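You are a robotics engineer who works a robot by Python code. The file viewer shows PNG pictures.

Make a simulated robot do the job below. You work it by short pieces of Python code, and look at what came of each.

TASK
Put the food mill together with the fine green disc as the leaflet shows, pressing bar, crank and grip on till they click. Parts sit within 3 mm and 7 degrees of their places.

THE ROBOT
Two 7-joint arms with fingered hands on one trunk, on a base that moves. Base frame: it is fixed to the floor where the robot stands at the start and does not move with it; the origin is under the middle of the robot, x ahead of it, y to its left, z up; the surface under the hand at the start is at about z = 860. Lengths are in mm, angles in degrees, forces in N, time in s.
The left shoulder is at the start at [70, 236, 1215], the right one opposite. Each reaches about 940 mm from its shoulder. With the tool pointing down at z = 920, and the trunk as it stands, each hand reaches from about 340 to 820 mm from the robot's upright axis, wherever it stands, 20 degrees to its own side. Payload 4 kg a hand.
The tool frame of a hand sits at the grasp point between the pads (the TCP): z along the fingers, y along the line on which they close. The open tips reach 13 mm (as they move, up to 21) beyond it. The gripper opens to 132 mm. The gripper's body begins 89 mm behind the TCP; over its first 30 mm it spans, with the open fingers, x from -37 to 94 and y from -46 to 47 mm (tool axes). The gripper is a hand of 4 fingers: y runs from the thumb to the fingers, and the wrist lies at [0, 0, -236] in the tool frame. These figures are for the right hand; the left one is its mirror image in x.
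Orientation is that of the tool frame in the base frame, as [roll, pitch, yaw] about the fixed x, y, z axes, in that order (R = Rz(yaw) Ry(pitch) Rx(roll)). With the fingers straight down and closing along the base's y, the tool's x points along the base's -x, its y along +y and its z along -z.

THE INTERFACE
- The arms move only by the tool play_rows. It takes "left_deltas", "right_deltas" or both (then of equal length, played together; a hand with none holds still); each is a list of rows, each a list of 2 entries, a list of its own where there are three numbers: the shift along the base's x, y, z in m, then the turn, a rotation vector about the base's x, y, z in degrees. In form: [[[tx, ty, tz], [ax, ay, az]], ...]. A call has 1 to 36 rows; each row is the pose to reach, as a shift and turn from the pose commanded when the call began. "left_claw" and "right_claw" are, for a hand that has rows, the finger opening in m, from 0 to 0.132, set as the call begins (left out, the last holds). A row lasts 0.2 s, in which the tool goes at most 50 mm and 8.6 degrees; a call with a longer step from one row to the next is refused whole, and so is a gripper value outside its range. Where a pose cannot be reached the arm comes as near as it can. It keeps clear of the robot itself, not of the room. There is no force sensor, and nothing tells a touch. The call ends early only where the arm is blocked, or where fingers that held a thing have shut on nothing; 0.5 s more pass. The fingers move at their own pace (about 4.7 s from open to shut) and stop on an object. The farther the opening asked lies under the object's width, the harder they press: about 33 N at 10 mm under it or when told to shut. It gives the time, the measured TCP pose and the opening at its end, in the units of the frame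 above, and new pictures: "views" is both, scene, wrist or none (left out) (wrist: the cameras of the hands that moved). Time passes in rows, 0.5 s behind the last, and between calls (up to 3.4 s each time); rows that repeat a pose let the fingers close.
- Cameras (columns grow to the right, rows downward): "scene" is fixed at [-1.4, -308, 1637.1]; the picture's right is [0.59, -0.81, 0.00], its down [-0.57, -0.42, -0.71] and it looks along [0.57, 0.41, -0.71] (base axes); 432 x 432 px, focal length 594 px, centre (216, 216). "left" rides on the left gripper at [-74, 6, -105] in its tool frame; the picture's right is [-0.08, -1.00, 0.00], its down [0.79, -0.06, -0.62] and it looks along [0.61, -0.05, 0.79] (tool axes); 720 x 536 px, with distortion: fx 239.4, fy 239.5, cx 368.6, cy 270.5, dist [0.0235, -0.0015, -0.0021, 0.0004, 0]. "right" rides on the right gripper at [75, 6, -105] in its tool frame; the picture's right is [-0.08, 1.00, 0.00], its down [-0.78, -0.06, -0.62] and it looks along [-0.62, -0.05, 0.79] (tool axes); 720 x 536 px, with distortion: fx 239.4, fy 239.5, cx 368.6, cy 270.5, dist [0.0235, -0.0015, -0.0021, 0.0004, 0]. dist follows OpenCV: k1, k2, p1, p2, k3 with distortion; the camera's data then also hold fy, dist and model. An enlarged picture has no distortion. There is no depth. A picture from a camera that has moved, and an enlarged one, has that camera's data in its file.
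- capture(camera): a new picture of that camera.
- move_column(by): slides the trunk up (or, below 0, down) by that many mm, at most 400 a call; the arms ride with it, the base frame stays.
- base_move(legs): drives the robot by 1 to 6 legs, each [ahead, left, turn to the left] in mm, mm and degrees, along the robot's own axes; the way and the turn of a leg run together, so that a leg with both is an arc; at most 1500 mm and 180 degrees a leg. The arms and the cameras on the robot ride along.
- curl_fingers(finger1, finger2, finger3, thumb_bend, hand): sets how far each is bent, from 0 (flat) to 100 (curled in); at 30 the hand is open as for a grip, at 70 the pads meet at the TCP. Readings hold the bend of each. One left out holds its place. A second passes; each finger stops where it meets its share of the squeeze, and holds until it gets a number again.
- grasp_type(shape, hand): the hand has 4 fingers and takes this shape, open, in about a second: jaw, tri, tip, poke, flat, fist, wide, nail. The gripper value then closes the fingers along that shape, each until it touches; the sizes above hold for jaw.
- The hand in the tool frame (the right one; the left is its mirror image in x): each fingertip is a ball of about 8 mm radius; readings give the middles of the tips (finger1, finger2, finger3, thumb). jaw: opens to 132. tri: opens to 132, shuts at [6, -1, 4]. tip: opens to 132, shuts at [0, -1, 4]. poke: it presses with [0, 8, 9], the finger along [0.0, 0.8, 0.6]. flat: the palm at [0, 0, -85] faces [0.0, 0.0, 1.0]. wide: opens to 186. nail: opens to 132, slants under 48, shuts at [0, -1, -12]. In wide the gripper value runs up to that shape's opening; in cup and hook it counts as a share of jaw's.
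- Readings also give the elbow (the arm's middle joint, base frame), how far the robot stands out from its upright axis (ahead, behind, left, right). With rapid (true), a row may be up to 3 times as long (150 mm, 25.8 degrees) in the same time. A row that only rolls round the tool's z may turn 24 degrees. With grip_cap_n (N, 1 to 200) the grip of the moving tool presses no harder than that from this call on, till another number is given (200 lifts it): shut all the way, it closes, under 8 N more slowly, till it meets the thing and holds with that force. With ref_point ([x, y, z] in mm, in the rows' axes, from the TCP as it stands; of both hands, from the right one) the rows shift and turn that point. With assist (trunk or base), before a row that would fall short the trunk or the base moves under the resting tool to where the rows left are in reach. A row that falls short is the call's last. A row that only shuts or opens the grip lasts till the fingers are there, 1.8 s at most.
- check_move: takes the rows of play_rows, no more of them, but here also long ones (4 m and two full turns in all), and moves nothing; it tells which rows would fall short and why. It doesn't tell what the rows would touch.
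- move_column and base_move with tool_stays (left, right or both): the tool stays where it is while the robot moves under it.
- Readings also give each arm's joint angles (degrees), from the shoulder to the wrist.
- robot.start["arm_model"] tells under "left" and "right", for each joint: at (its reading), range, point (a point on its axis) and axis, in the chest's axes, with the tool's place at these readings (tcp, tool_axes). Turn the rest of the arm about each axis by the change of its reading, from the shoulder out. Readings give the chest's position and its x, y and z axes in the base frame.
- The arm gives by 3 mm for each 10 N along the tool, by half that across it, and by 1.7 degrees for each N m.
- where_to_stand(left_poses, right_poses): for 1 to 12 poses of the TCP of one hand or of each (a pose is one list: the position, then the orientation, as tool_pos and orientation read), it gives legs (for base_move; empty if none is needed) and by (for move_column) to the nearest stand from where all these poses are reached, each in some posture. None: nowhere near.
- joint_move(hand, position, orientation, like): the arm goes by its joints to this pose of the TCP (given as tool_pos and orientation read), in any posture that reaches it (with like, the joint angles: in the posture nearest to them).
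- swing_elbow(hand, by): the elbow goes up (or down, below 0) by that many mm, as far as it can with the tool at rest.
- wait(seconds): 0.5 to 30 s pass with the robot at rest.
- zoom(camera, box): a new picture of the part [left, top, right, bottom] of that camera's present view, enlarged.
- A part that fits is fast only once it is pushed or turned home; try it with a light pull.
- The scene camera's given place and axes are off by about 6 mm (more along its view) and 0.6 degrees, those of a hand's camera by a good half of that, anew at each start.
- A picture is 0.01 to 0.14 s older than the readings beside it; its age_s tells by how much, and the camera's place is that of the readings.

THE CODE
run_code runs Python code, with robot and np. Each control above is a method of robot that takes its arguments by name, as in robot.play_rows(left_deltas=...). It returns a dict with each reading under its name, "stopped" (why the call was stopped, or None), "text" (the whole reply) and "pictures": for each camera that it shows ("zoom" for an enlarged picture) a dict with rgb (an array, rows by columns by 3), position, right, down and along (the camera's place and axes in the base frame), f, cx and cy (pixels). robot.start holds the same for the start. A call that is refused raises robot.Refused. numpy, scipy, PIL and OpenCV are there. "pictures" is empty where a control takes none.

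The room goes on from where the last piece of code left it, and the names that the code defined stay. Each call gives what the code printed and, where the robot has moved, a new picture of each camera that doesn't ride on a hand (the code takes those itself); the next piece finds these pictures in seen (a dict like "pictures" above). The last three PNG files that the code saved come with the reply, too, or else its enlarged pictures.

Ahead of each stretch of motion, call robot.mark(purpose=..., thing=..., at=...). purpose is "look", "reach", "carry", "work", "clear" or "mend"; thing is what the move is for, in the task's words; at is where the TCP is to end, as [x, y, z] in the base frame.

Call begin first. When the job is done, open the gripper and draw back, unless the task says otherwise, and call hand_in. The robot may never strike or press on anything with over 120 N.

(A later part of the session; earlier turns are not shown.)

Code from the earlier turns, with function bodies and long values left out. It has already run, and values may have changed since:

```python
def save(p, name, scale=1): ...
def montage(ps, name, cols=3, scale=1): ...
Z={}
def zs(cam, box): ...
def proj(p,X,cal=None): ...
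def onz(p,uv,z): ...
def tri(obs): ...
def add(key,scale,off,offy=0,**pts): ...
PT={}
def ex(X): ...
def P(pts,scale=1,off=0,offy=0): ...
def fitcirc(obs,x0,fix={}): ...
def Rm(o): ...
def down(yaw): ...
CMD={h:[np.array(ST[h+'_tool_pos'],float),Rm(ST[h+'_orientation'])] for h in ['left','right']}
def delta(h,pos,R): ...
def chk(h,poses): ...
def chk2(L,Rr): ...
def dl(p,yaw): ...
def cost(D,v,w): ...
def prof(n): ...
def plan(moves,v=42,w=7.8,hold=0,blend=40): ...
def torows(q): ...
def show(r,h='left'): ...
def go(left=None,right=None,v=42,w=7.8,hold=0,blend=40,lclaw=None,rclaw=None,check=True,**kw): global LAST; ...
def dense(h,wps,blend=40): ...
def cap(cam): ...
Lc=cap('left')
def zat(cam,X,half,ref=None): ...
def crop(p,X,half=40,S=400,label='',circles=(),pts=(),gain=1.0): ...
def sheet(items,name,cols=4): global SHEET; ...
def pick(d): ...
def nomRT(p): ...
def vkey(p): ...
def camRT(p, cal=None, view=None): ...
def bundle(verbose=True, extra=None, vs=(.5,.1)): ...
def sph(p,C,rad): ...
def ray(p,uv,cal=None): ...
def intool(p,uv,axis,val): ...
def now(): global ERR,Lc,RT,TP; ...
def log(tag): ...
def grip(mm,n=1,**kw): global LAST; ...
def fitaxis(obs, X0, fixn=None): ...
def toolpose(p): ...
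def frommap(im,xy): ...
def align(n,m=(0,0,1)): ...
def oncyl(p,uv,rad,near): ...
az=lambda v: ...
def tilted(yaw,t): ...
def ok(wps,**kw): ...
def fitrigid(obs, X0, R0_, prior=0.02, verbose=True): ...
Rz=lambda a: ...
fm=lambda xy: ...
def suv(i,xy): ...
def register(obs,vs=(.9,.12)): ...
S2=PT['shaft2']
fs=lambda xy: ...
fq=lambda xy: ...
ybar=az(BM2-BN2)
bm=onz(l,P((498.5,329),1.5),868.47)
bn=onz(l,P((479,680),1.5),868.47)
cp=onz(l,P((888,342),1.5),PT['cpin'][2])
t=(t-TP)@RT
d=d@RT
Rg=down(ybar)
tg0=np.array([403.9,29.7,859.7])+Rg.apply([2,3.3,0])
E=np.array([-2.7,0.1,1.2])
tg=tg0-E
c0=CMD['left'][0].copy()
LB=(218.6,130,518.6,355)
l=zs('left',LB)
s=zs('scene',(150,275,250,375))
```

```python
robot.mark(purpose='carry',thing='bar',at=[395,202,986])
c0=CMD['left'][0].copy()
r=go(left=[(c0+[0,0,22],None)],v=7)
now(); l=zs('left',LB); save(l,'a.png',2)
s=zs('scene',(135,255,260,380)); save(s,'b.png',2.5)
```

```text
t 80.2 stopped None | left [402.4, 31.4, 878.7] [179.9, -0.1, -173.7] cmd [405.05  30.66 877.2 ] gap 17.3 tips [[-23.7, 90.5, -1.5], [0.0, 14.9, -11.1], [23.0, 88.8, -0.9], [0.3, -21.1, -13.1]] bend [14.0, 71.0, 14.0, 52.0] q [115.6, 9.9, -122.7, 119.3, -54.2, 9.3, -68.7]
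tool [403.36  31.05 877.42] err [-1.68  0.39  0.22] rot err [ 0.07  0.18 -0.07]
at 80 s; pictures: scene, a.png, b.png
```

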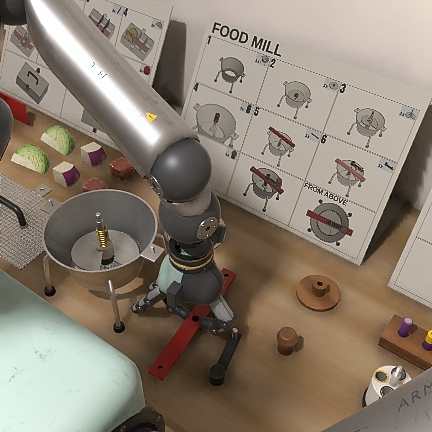

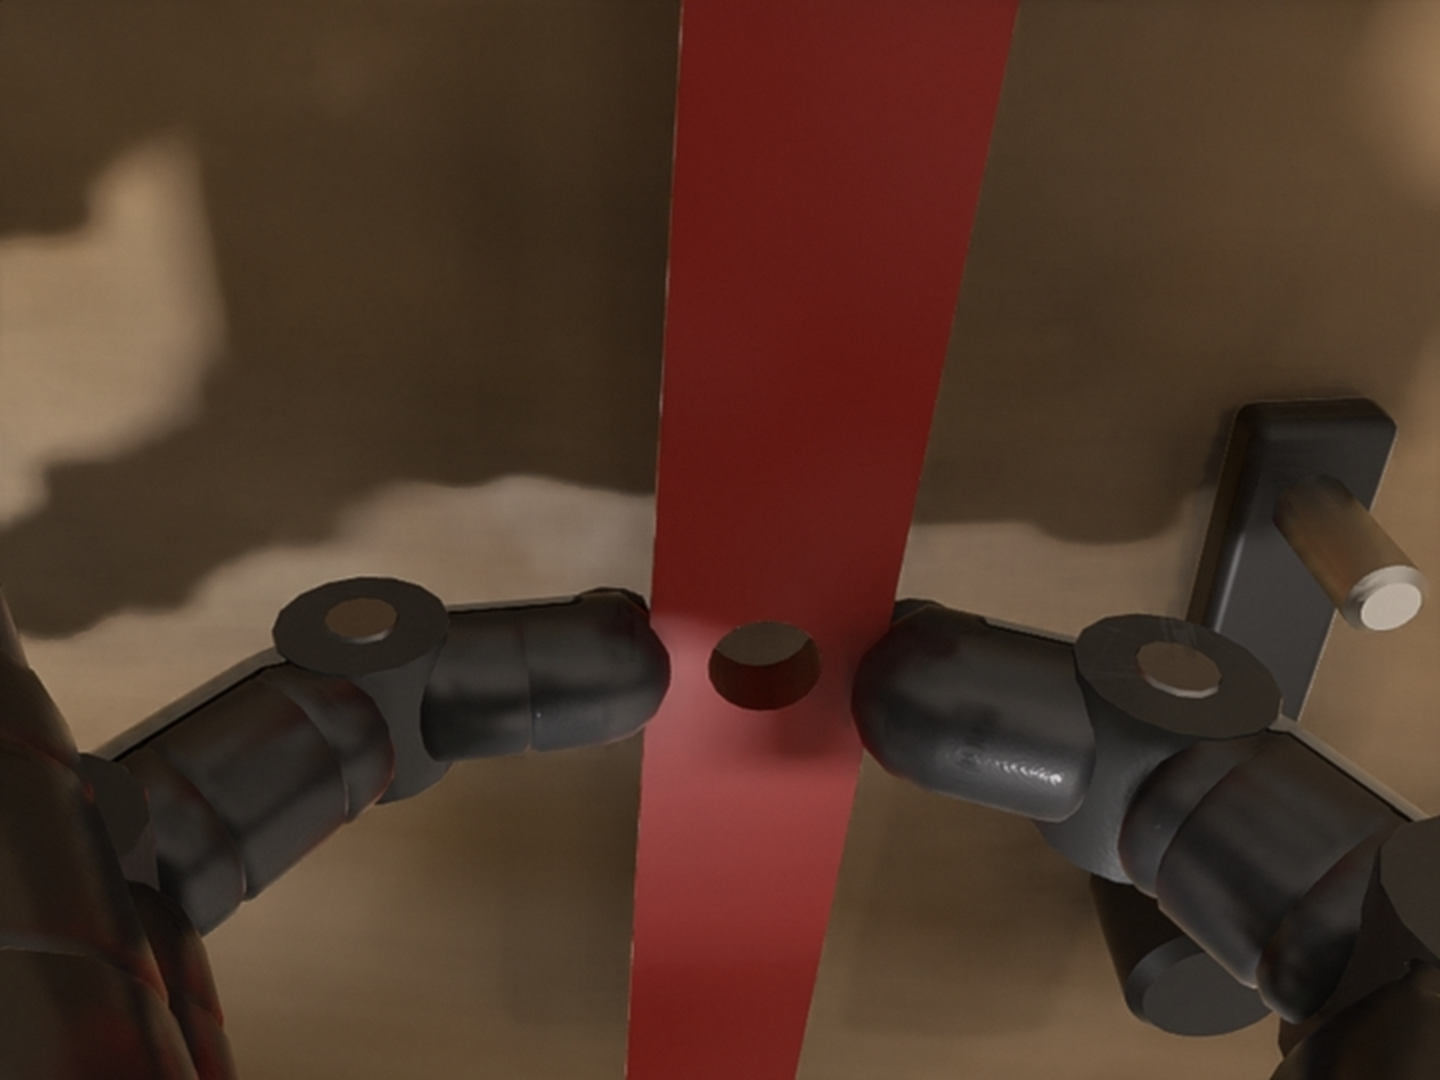

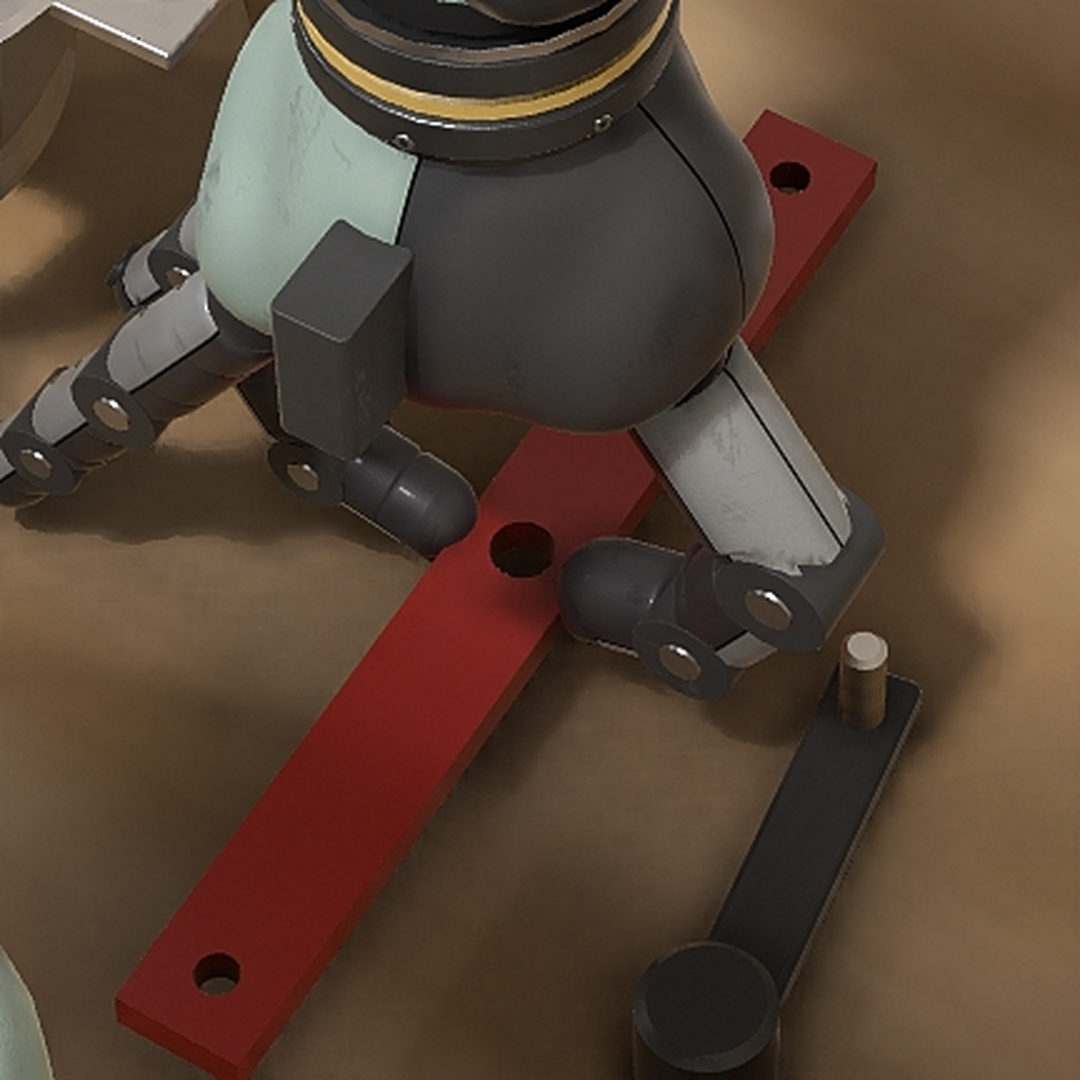

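```python
obs=[(s,P((790,177),2.5),[96,0,0]),(s,P((217,973),2.5),[-96,0,0]),(s,P((522,549),2.5),[0,0,0]),(s,P((767,110),2.5),[108,12,0]),(s,P((877,163),2.5),[108,-12,0]),(s,P((115,998),2.5),[-108,12,0]),(s,P((238,1071),2.5),[-108,-12,0]),
(l,P((764,665),2),[0,0,0]),(l,P([(681,30),(655,550),(629,1040)],2),('line',[0,12,0],[1,0,0])),(l,P([(1018,20),(910,530),(799,1060)],2),('line',[0,-12,0],[1,0,0]))]
X,R,sh=fitrigid(obs,[404,28,889],Rz(6))
TPt=TP+sh; print('in hand',(X-TPt)@RT)
YB=az(PT['pinL']-PT['pinR']); BOWL=(PT['pinL']+PT['pinR'])/2
dR=Rz(YB)*R.inv(); Rn=dR*CMD['left'][1]; print(np.degrees(dR.as_rotvec()),YB)
tg=np.array([BOWL[0],BOWL[1],1032])+dR.apply(TPt-X)-[-1.4,1.3,.5]; print(tg)
c0=CMD['left'][0].copy(); Rc0=CMD['left'][1]
wp=[(c0+[0,-8,14],None,6),([c0[0]+5,-22,935],Rz(8)*Rc0,20),([c0[0]+5,-18,1036],Rz(-25)*Rn,45),(tg+[0,0,10],Rn,7),(tg,None)]
r=go(left=wp,v=26,w=7)
now(); log('bar over'); save(Lc,'a.png',1.5)
```

```text
X [404.13  28.78 889.08] tilt [ 0.44 -3.14] yaw 6.2 left shift [-0.72  0.18 -0.22] sd [0.33 0.29 0.64 0.83 0.14 0.05] 
 res [0.21, 0.26, 0.25, 0.33, 0.16, 0.13, 0.38, 0.15, 0.16, 0.16]
in hand [ -1.17  -2.58 -11.9 ]
[-2.13 -2.81 89.74] 95.96546374375339
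[ 397.7   199.25 1019.48]
t 84.9 stopped None | left [394.4, 201.0, 1020.2] [-176.7, 0.2, -84.0] cmd [ 397.7   199.25 1019.48] gap 17.5 tips [[-23.7, 90.5, -1.5], [0.0, 14.9, -11.1], [23.0, 88.8, -0.9], [0.3, -21.1, -13.1]] bend [14.0, 71.0, 14.0, 52.0] q [134.2, 45.1, -116.2, 136.3, -73.2, 22.1, 3.9]
tool [ 395.03  199.76 1019.29] err [-2.66  0.51 -0.2 ] rot err [ 0.2  -0.17 -0.09]
at 85 s; pictures: scene, a.png
```

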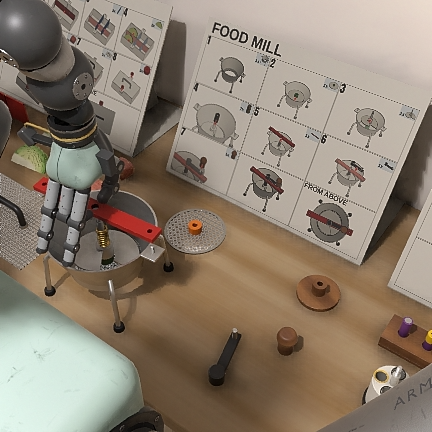

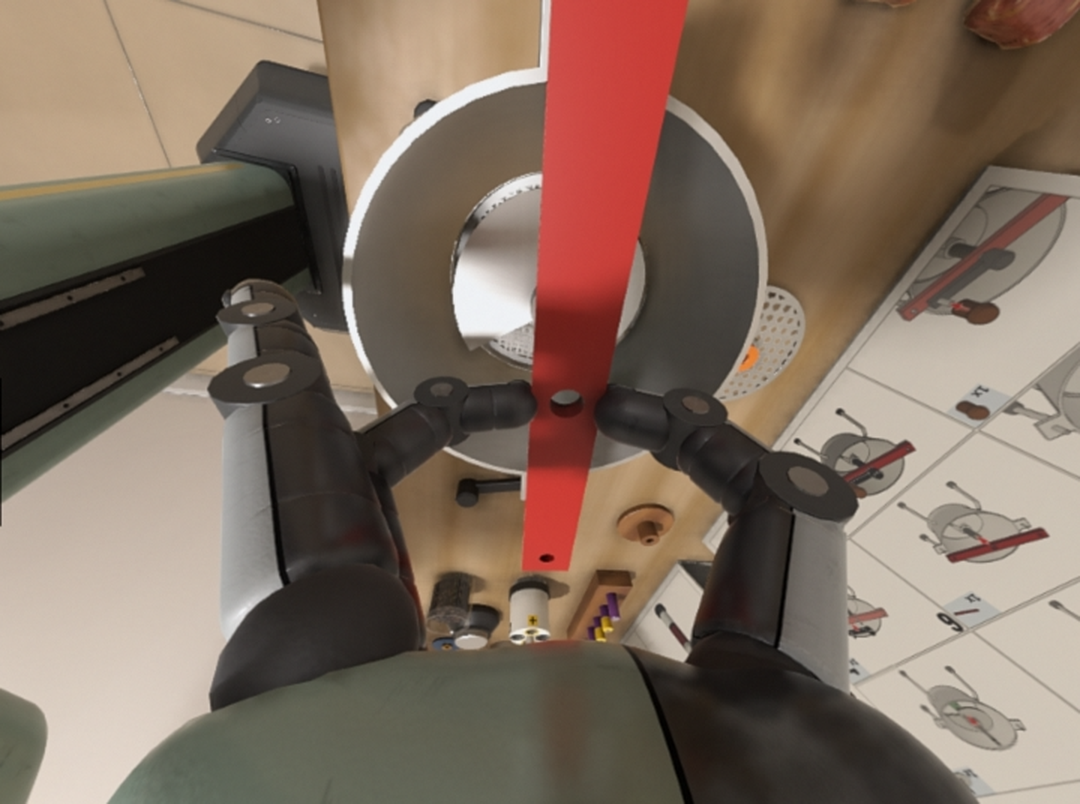

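```python
def barpics(Xb,Rb,tag):
    for n,m in BARM.items(): PT[tag+n]=Xb+Rb.apply(m)
    Sc=cap('scene')
    Z[tag+'sR']=zat('scene',PT[tag+'hR']-[0,0,15],36,Sc); Z[tag+'sL']=zat('scene',PT[tag+'hL']-[0,0,15],36,Sc); Z[tag+'r']=zat('right',Xb-[0,0,15],60)
    Z[tag+'lR']=zat('left',PT[tag+'hR'],60,Lc); Z[tag+'l']=zs('left',LB)
BARM={'hL':[96,0,0],'hM':[0,0,0],'hR':[-96,0,0],'c1':[-108,12,0],'c2':[-108,-12,0],'c3':[108,12,0],'c4':[108,-12,0]}
Xb=TP+RT@[-1.17,-2.58,-11.9]; barpics(Xb,Rz(YB),'a')
sheet([('asR','ahR',30),('asR','ac1',30),('asR','ac2',30),('asL','ahL',30),('asL','ac3',30),('ar','ahR',25),('ar','ahM',25),('ar','ahL',25),('ar','pinR',25),('alR','ahR',60),('al','ahM',50),('asR','pinR',30)],'a.png')
save(Z['ar'],'b.png',2); save(Z['al'],'c.png',2)
```

```text
at 85 s; pictures: a.png, b.png, c.png
```

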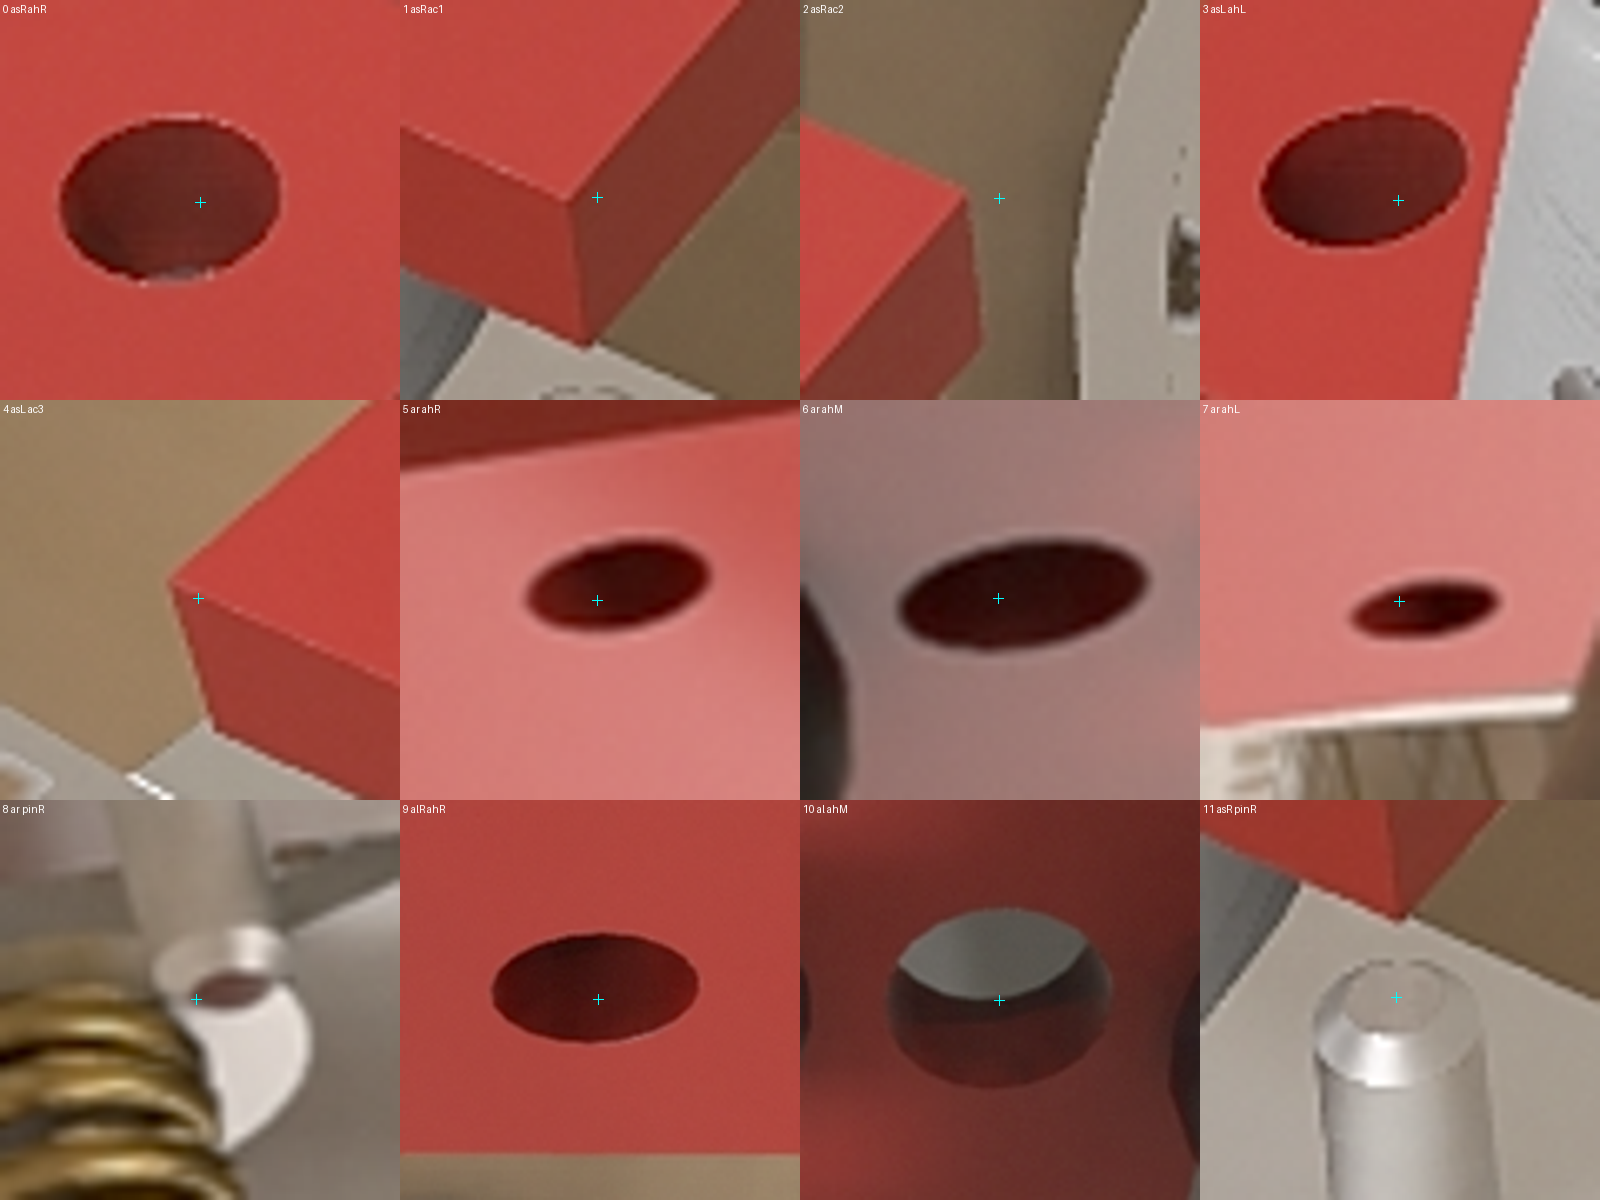

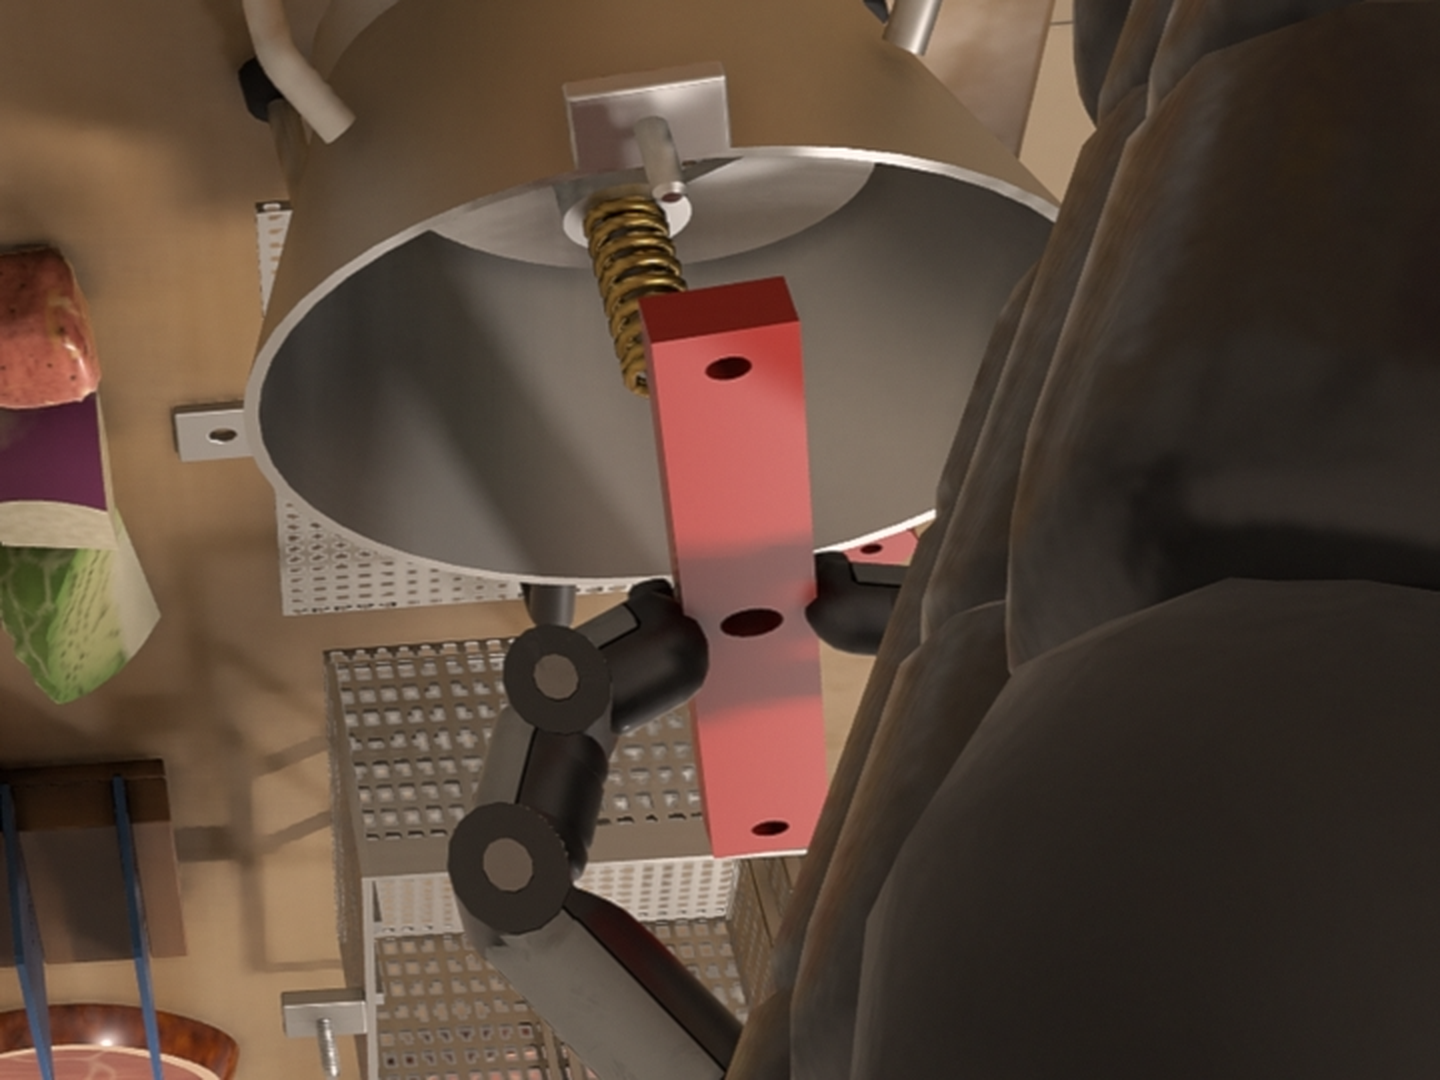

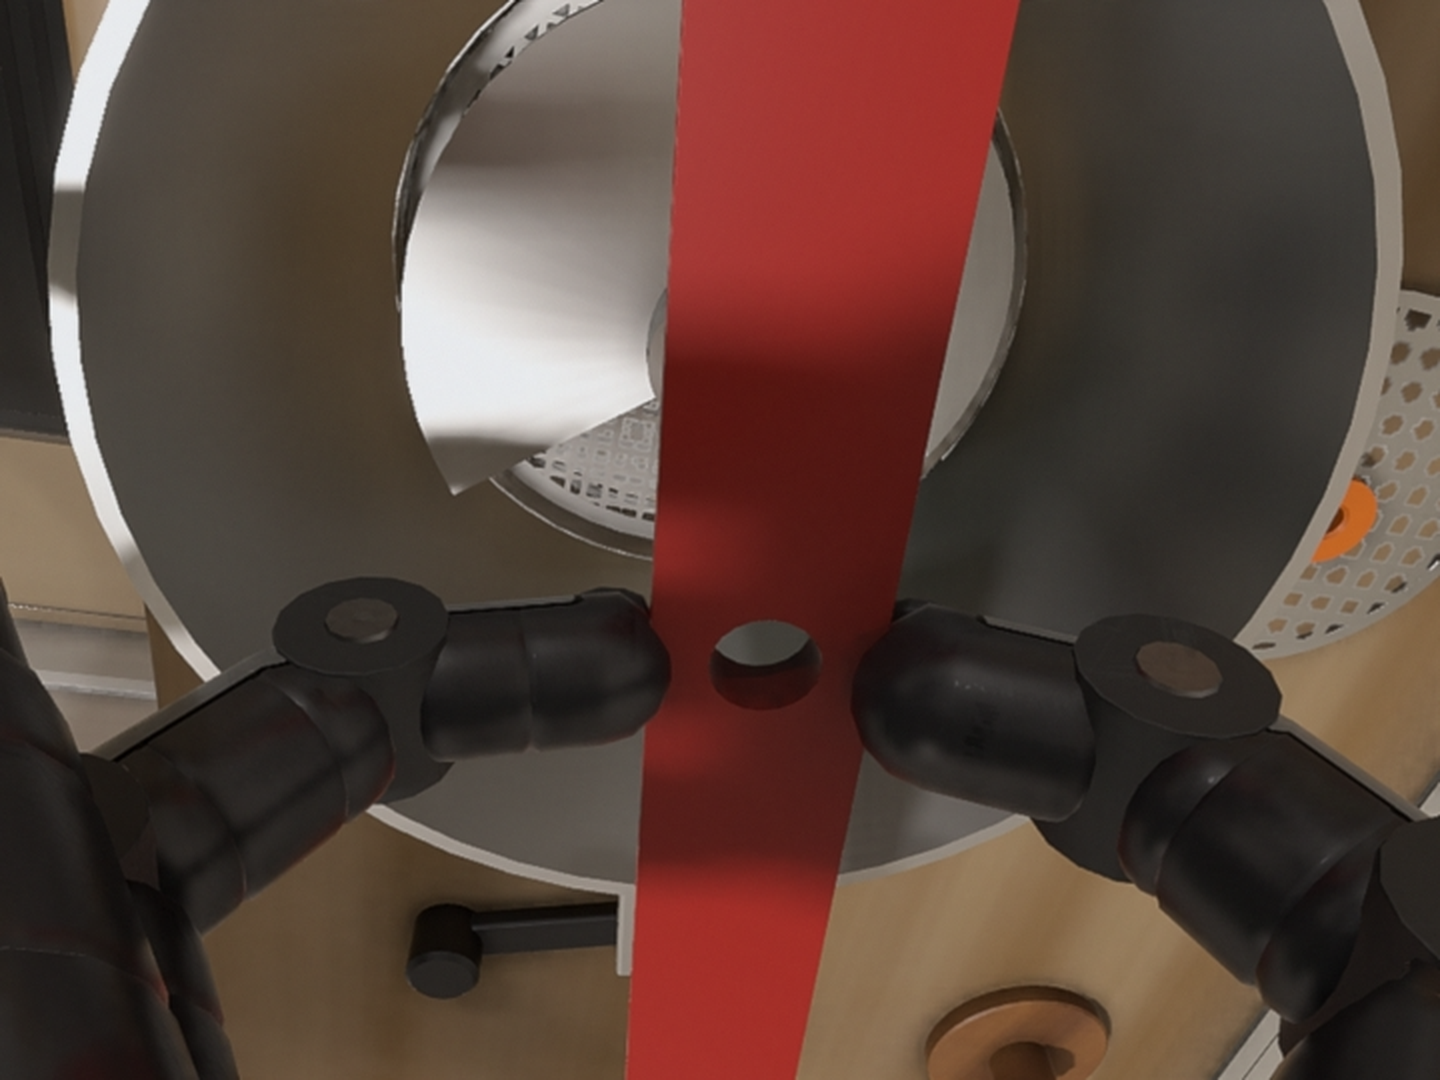

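```python
l=Z['al']; q=Z['ar']
register([(q,suv(8,(230,990)),PT['pinR'])])
B2=[BOWL[0],BOWL[1]]
register([(l,P((442,977),2),PT['chub']),(l,P([(394,250),(1028,230),(500,12),(945,460),(560,532),(640,556)],2),('c',B2+[920.9],55.6)),(l,P([(77,260),(1377,240),(151,0),(1324,0),(132,540),(1310,520),(620,884),(860,872)],2),('c',B2+[985.6],83.25))])
obs=[(Z['asR'],suv(0,(171,200)),BARM['hR']),(Z['asR'],suv(1,(567,203)),BARM['c1']),(Z['asR'],suv(2,(967,189)),BARM['c2']),(Z['asL'],suv(3,(1364,177)),BARM['hL']),(Z['asL'],suv(4,(168,581)),BARM['c3']),
(q,suv(5,(618,586)),BARM['hR']),(q,suv(6,(1022,595)),BARM['hM']),(q,suv(7,(1426,610)),BARM['hL']),(q,P((800,321),2),BARM['c1']),(q,P((652,344),2),BARM['c2']),(Z['alR'],suv(9,(595,988)),BARM['hR']),(l,suv(10,(1000,998)),BARM['hM']),
(l,P([(681,30),(655,550),(629,1040)],2),('line',[0,12,0],[1,0,0])),(l,P([(1017,20),(910,530),(799,1060)],2),('line',[0,-12,0],[1,0,0]))]
X,R,sh=fitrigid(obs,Xb,Rz(YB))
print(X+R.apply([96,0,-8]),PT['pinL']); print(X+R.apply([-96,0,-8]),PT['pinR']); print(X+R.apply([0,0,-8]),S2,BOWL); now()
```

```text
reg right [-0.49  0.2   0.1  -0.02 -0.08  0.04] [0.01]
reg left [ 0.49 -2.1  -1.2  -0.05 -0.04 -0.09] [0.12, 0.38, 0.23]
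X [ 396.89  202.77 1030.89] tilt [-1.47 -0.51] yaw 95.98 left shift [ 0.16 -0.72 -0.31] sd [0.07 0.13 0.11 0.08 0.55 0.04] 
 res [0.07, 0.08, 0.07, 0.11, 0.05, 0.07, 0.11, 0.14, 0.07, 0.14, 0.12, 0.13, 0.13, 0.02]
[ 387.09  298.32 1023.49] [388.11 297.52 999.67]
[ 407.1   107.37 1022.29] [408.08 106.35 999.65]
[ 397.09  202.84 1022.89] [ 398.55  201.73 1015.59] [398.09 201.94 999.66]
tool [ 395.02  202.11 1019.03] err [-2.68  2.86 -0.45] rot err [ 0.13 -0.1  -0.05]
at 85 s; pictures: none, as the robot has not moved
```

```python
c0=CMD['left'][0].copy(); dR=align([np.radians(-1.0),np.radians(-.46),1]); Rn=dR*CMD['left'][1]
tg=c0+[1.0,-0.95,-21.5]
r=go(left=[(tg+[0,0,18],Rn,1.0),(tg,None)],v=5)
now(); log('bar over2')
Xb=np.array([BOWL[0],BOWL[1],1009.4]); barpics(Xb,Rz(YB),'b')
sheet([('bsR','bhR',30),('bsR','bc1',30),('bsR','bc2',30),('bsL','bhL',30),('bsL','bc3',30),('br','bhR',25),('br','shaft2',25),('br','bhL',25),('br','pinR',25),('blR','bhR',60),('bl','bhM',50),('bl','shaft2',50)],'a.png')
```

```text
t 87.2 stopped None | left [395.3, 198.9, 999.3] [-177.8, -0.3, -84.0] cmd [398.7  198.3  997.98] gap 17.5 tips [[-23.7, 90.5, -1.5], [0.0, 14.9, -11.1], [23.0, 88.8, -0.9], [0.3, -21.1, -13.1]] bend [14.0, 71.0, 14.0, 52.0] q [131.0, 45.0, -117.3, 135.6, -72.0, 19.4, 3.3]
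tool [396.66 200.58 999.4 ] err [-2.04  2.28  1.41] rot err [-0.   -0.17 -0.04]
at 87 s; pictures: scene, a.png
```

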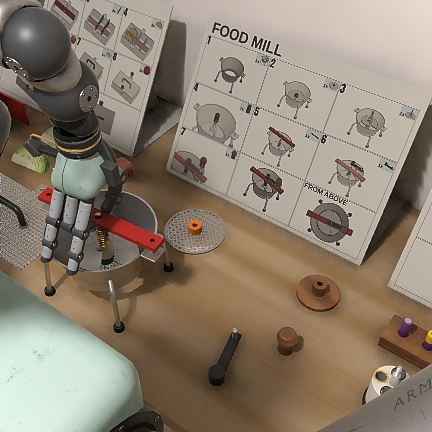

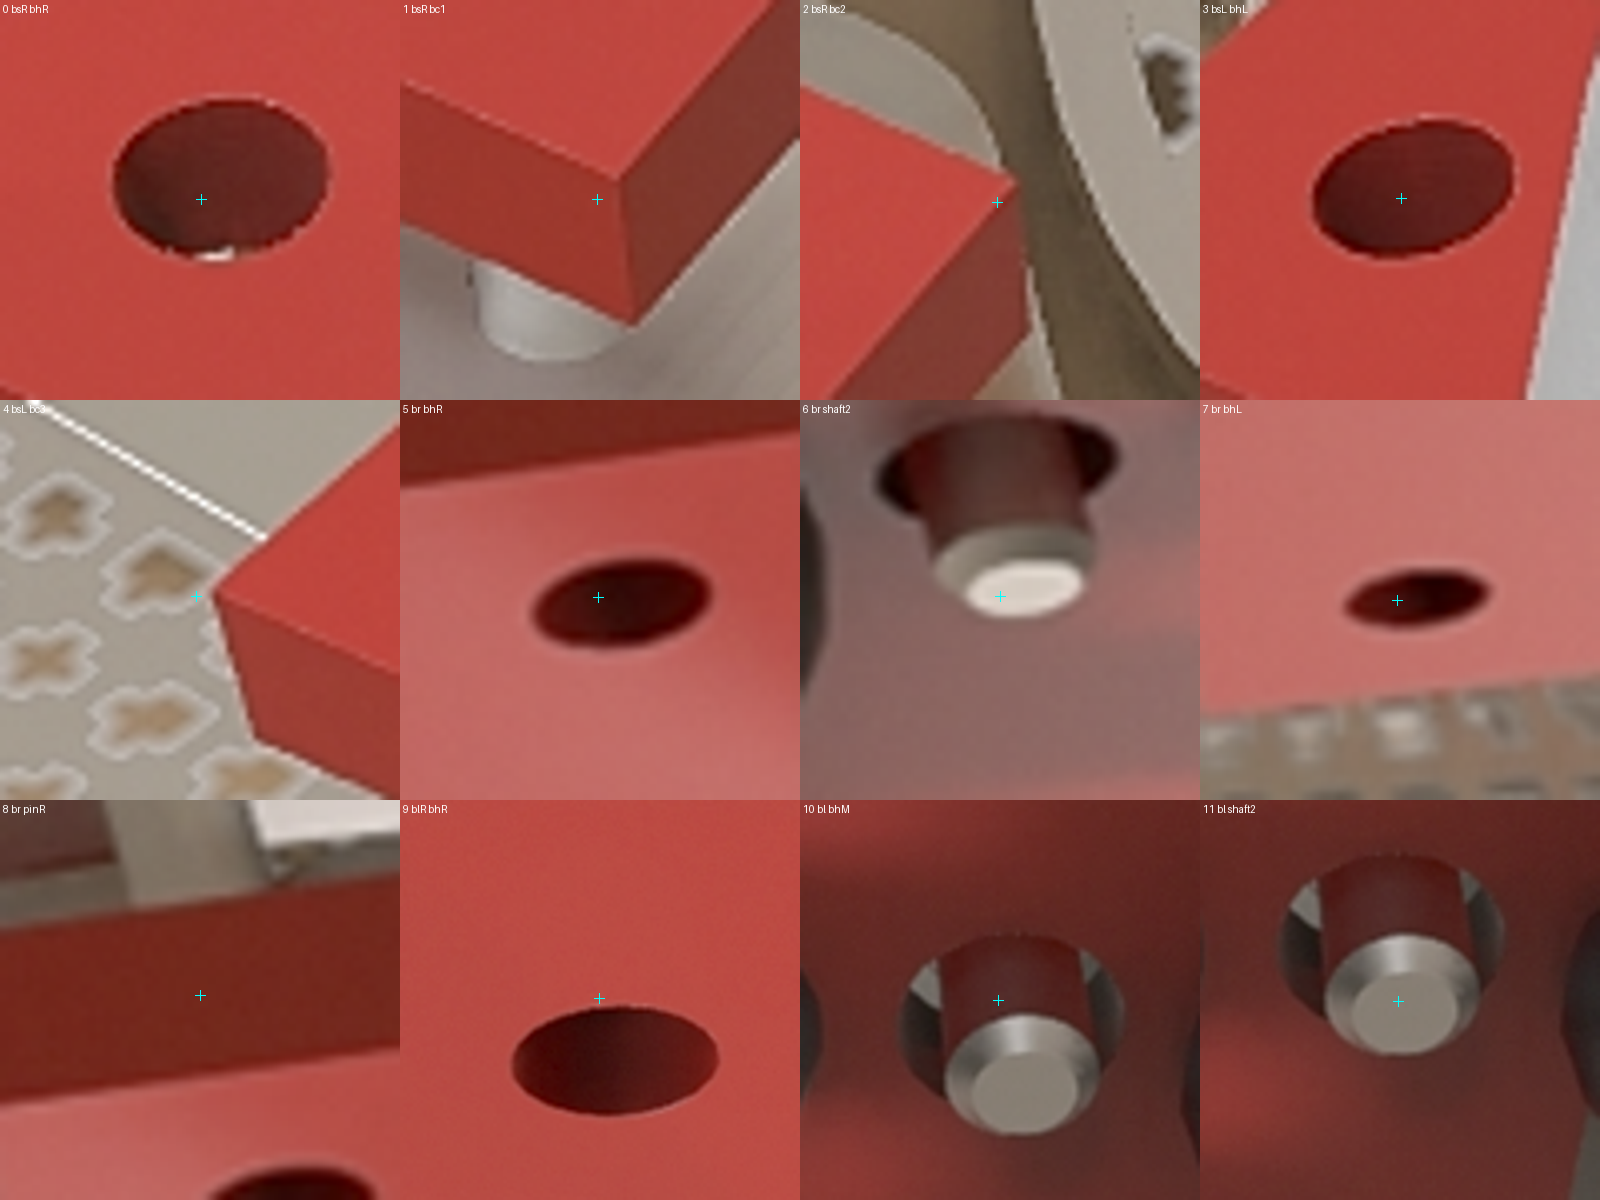

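```python
l=Z['bl']; q=Z['br']
register([(q,suv(6,(1025,589)),S2)]); register([(l,suv(11,(1405,1013)),S2)])
obs=[(Z['bsR'],suv(0,(221,179)),BARM['hR']),(Z['bsR'],suv(1,(617,179)),BARM['c1']),(Z['bsR'],suv(2,(1017,181)),BARM['c2']),(Z['bsL'],suv(3,(1413,189)),BARM['hL']),(Z['bsL'],suv(4,(212,592)),BARM['c3']),
(q,suv(5,(621,603)),BARM['hR']),(q,suv(7,(1417,599)),BARM['hL']),(Z['blR'],suv(9,(615,1061)),BARM['hR']),(l,suv(10,(1012,1022)),BARM['hM']),
(l,P([(681,30),(655,550),(629,1040)],2),('line',[0,12,0],[1,0,0])),(l,P([(1017,20),(910,530),(799,1060)],2),('line',[0,-12,0],[1,0,0]))]
X,R,sh=fitrigid(obs,Xb,Rz(YB))
print(X+R.apply([96,0,-8]),PT['pinL']); print(X+R.apply([-96,0,-8]),PT['pinR'])
bot=X+R.apply([0,0,-8]); d=BOWL-bot; print(d)
assert np.linalg.norm(d[:2])<1.5
c0=CMD['left'][0].copy(); Rn=Rz(YB-az(R.apply([1,0,0])))*CMD['left'][1]
r=go(left=[(c0+[d[0],d[1],-1],Rn,.3),(c0+[d[0],d[1],989.5-bot[2]],None)],v=3)
now()
Xb=np.array([BOWL[0],BOWL[1],997.5]); barpics(Xb,Rz(YB),'c')
sheet([('csR','chR',80),('csL','chL',80),('cr','chR',70),('cl','chM',100)],'a.png')
save(zs('scene',(25,150,185,310)),'b.png',2.5)
```

```text
reg right [-0.3   0.12  0.05 -0.02 -0.05  0.03] [0.01]
reg left [-0.43 -0.6   0.03  0.02 -0.02 -0.  ] [0.01]
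X [ 398.42  201.3  1010.21] tilt [-0.33  0.14] yaw 96.0 left shift [ 0.32 -0.98 -0.64] sd [0.1  0.15 0.15 0.11 0.79 0.04] 
 res [0.05, 0.05, 0.03, 0.12, 0.03, 0.17, 0.04, 0.14, 0.16, 0.14, 0.05]
[ 388.43  296.75 1001.92] [388.11 297.52 999.67]
[ 408.5  105.8 1002.5] [408.08 106.35 999.65]
[-0.37  0.66 -2.55]
t 88.9 stopped None | left [394.9, 198.8, 987.0] [-177.8, -0.2, -83.9] cmd [398.32 198.96 985.27] gap 17.5 tips [[-23.7, 90.5, -1.5], [0.0, 14.9, -11.1], [23.0, 88.8, -0.9], [0.3, -21.1, -13.1]] bend [14.0, 71.0, 14.0, 52.0] q [129.1, 44.8, -118.0, 135.9, -71.3, 17.2, 3.6]
tool [394.94 199.96 984.98] err [-3.38  1.   -0.29] rot err [0.04 0.02 0.02]
at 89 s; pictures: scene, a.png, b.png
```

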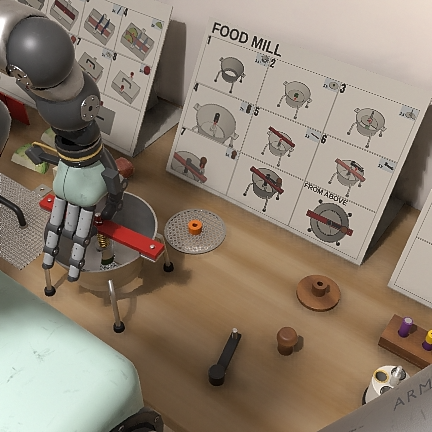

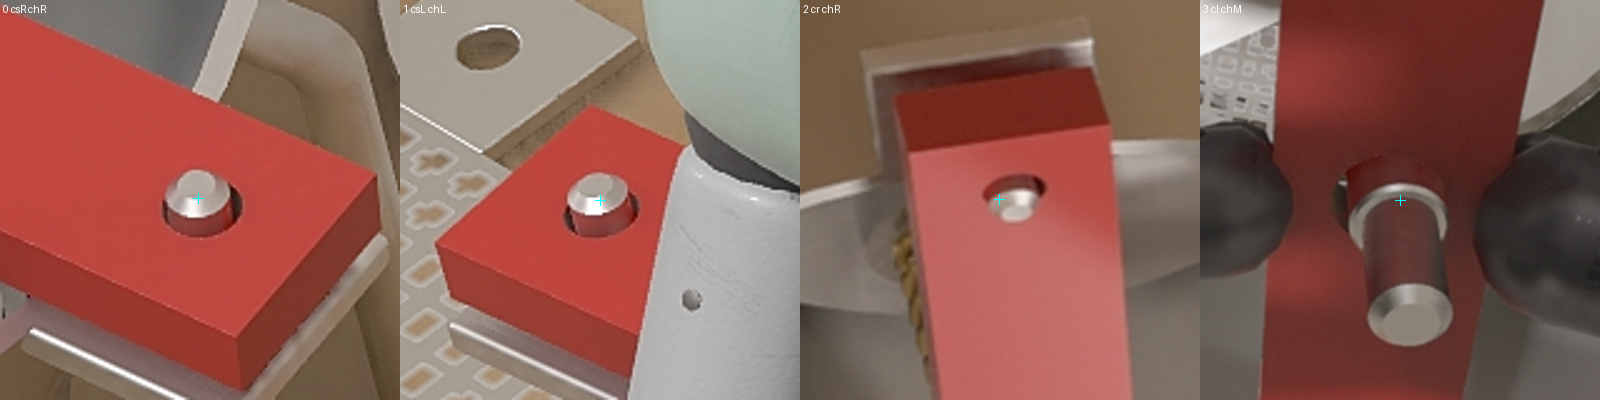

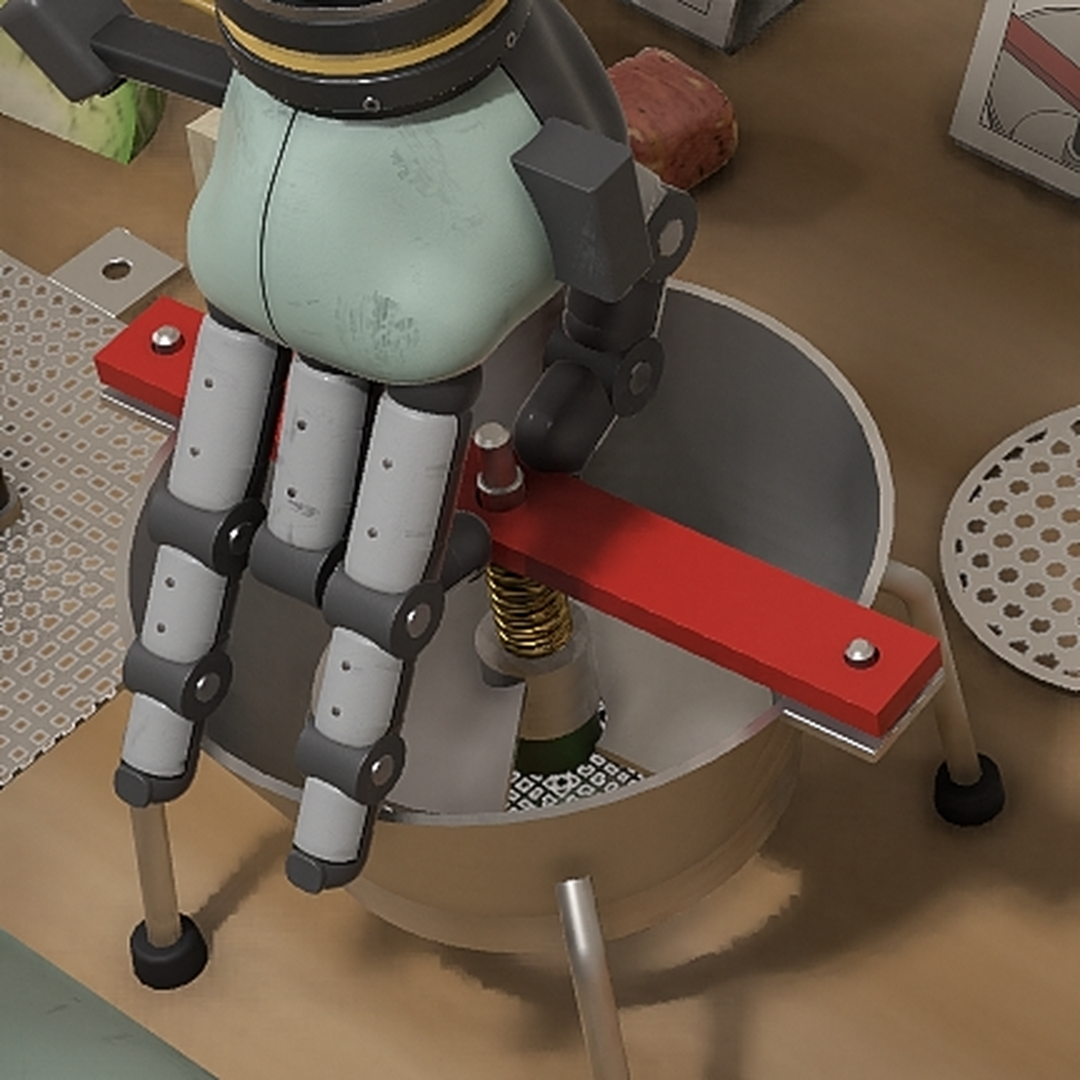

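```python
robot.mark(purpose='work',thing='bar',at=[395,200,982])
c0=CMD['left'][0].copy()
r=go(left=[(c0+[0,0,-5.5],None)],v=2)
now()
Xb=np.array([BOWL[0],BOWL[1],993.6]); barpics(Xb,Rz(YB),'d')
sheet([('dsR','dhR',80),('dsL','dhL',80),('dr','dhR',70),('dl','dhM',100),('dsR','dc1',40),('dsL','dc3',40),('dr','dc2',30),('dsR','pinR',30)],'a.png')
save(zs('scene',(25,150,185,310)),'b.png',2.5)
```

```text
t 90.1 stopped None | left [394.5, 199.0, 982.9] [-178.1, -0.2, -83.9] cmd [398.32 198.96 979.77] gap 17.7 tips [[-23.4, 90.5, -3.1], [0.0, 14.9, -11.1], [22.1, 90.2, -1.5], [0.3, -21.1, -13.1]] bend [13.0, 71.0, 13.0, 52.0] q [128.5, 44.8, -118.2, 135.5, -71.2, 16.7, 3.2]
tool [397.35 199.81 981.91] err [-0.97  0.84  2.13] rot err [-0.    0.11  0.08]
at 90 s; pictures: scene, a.png, b.png
```

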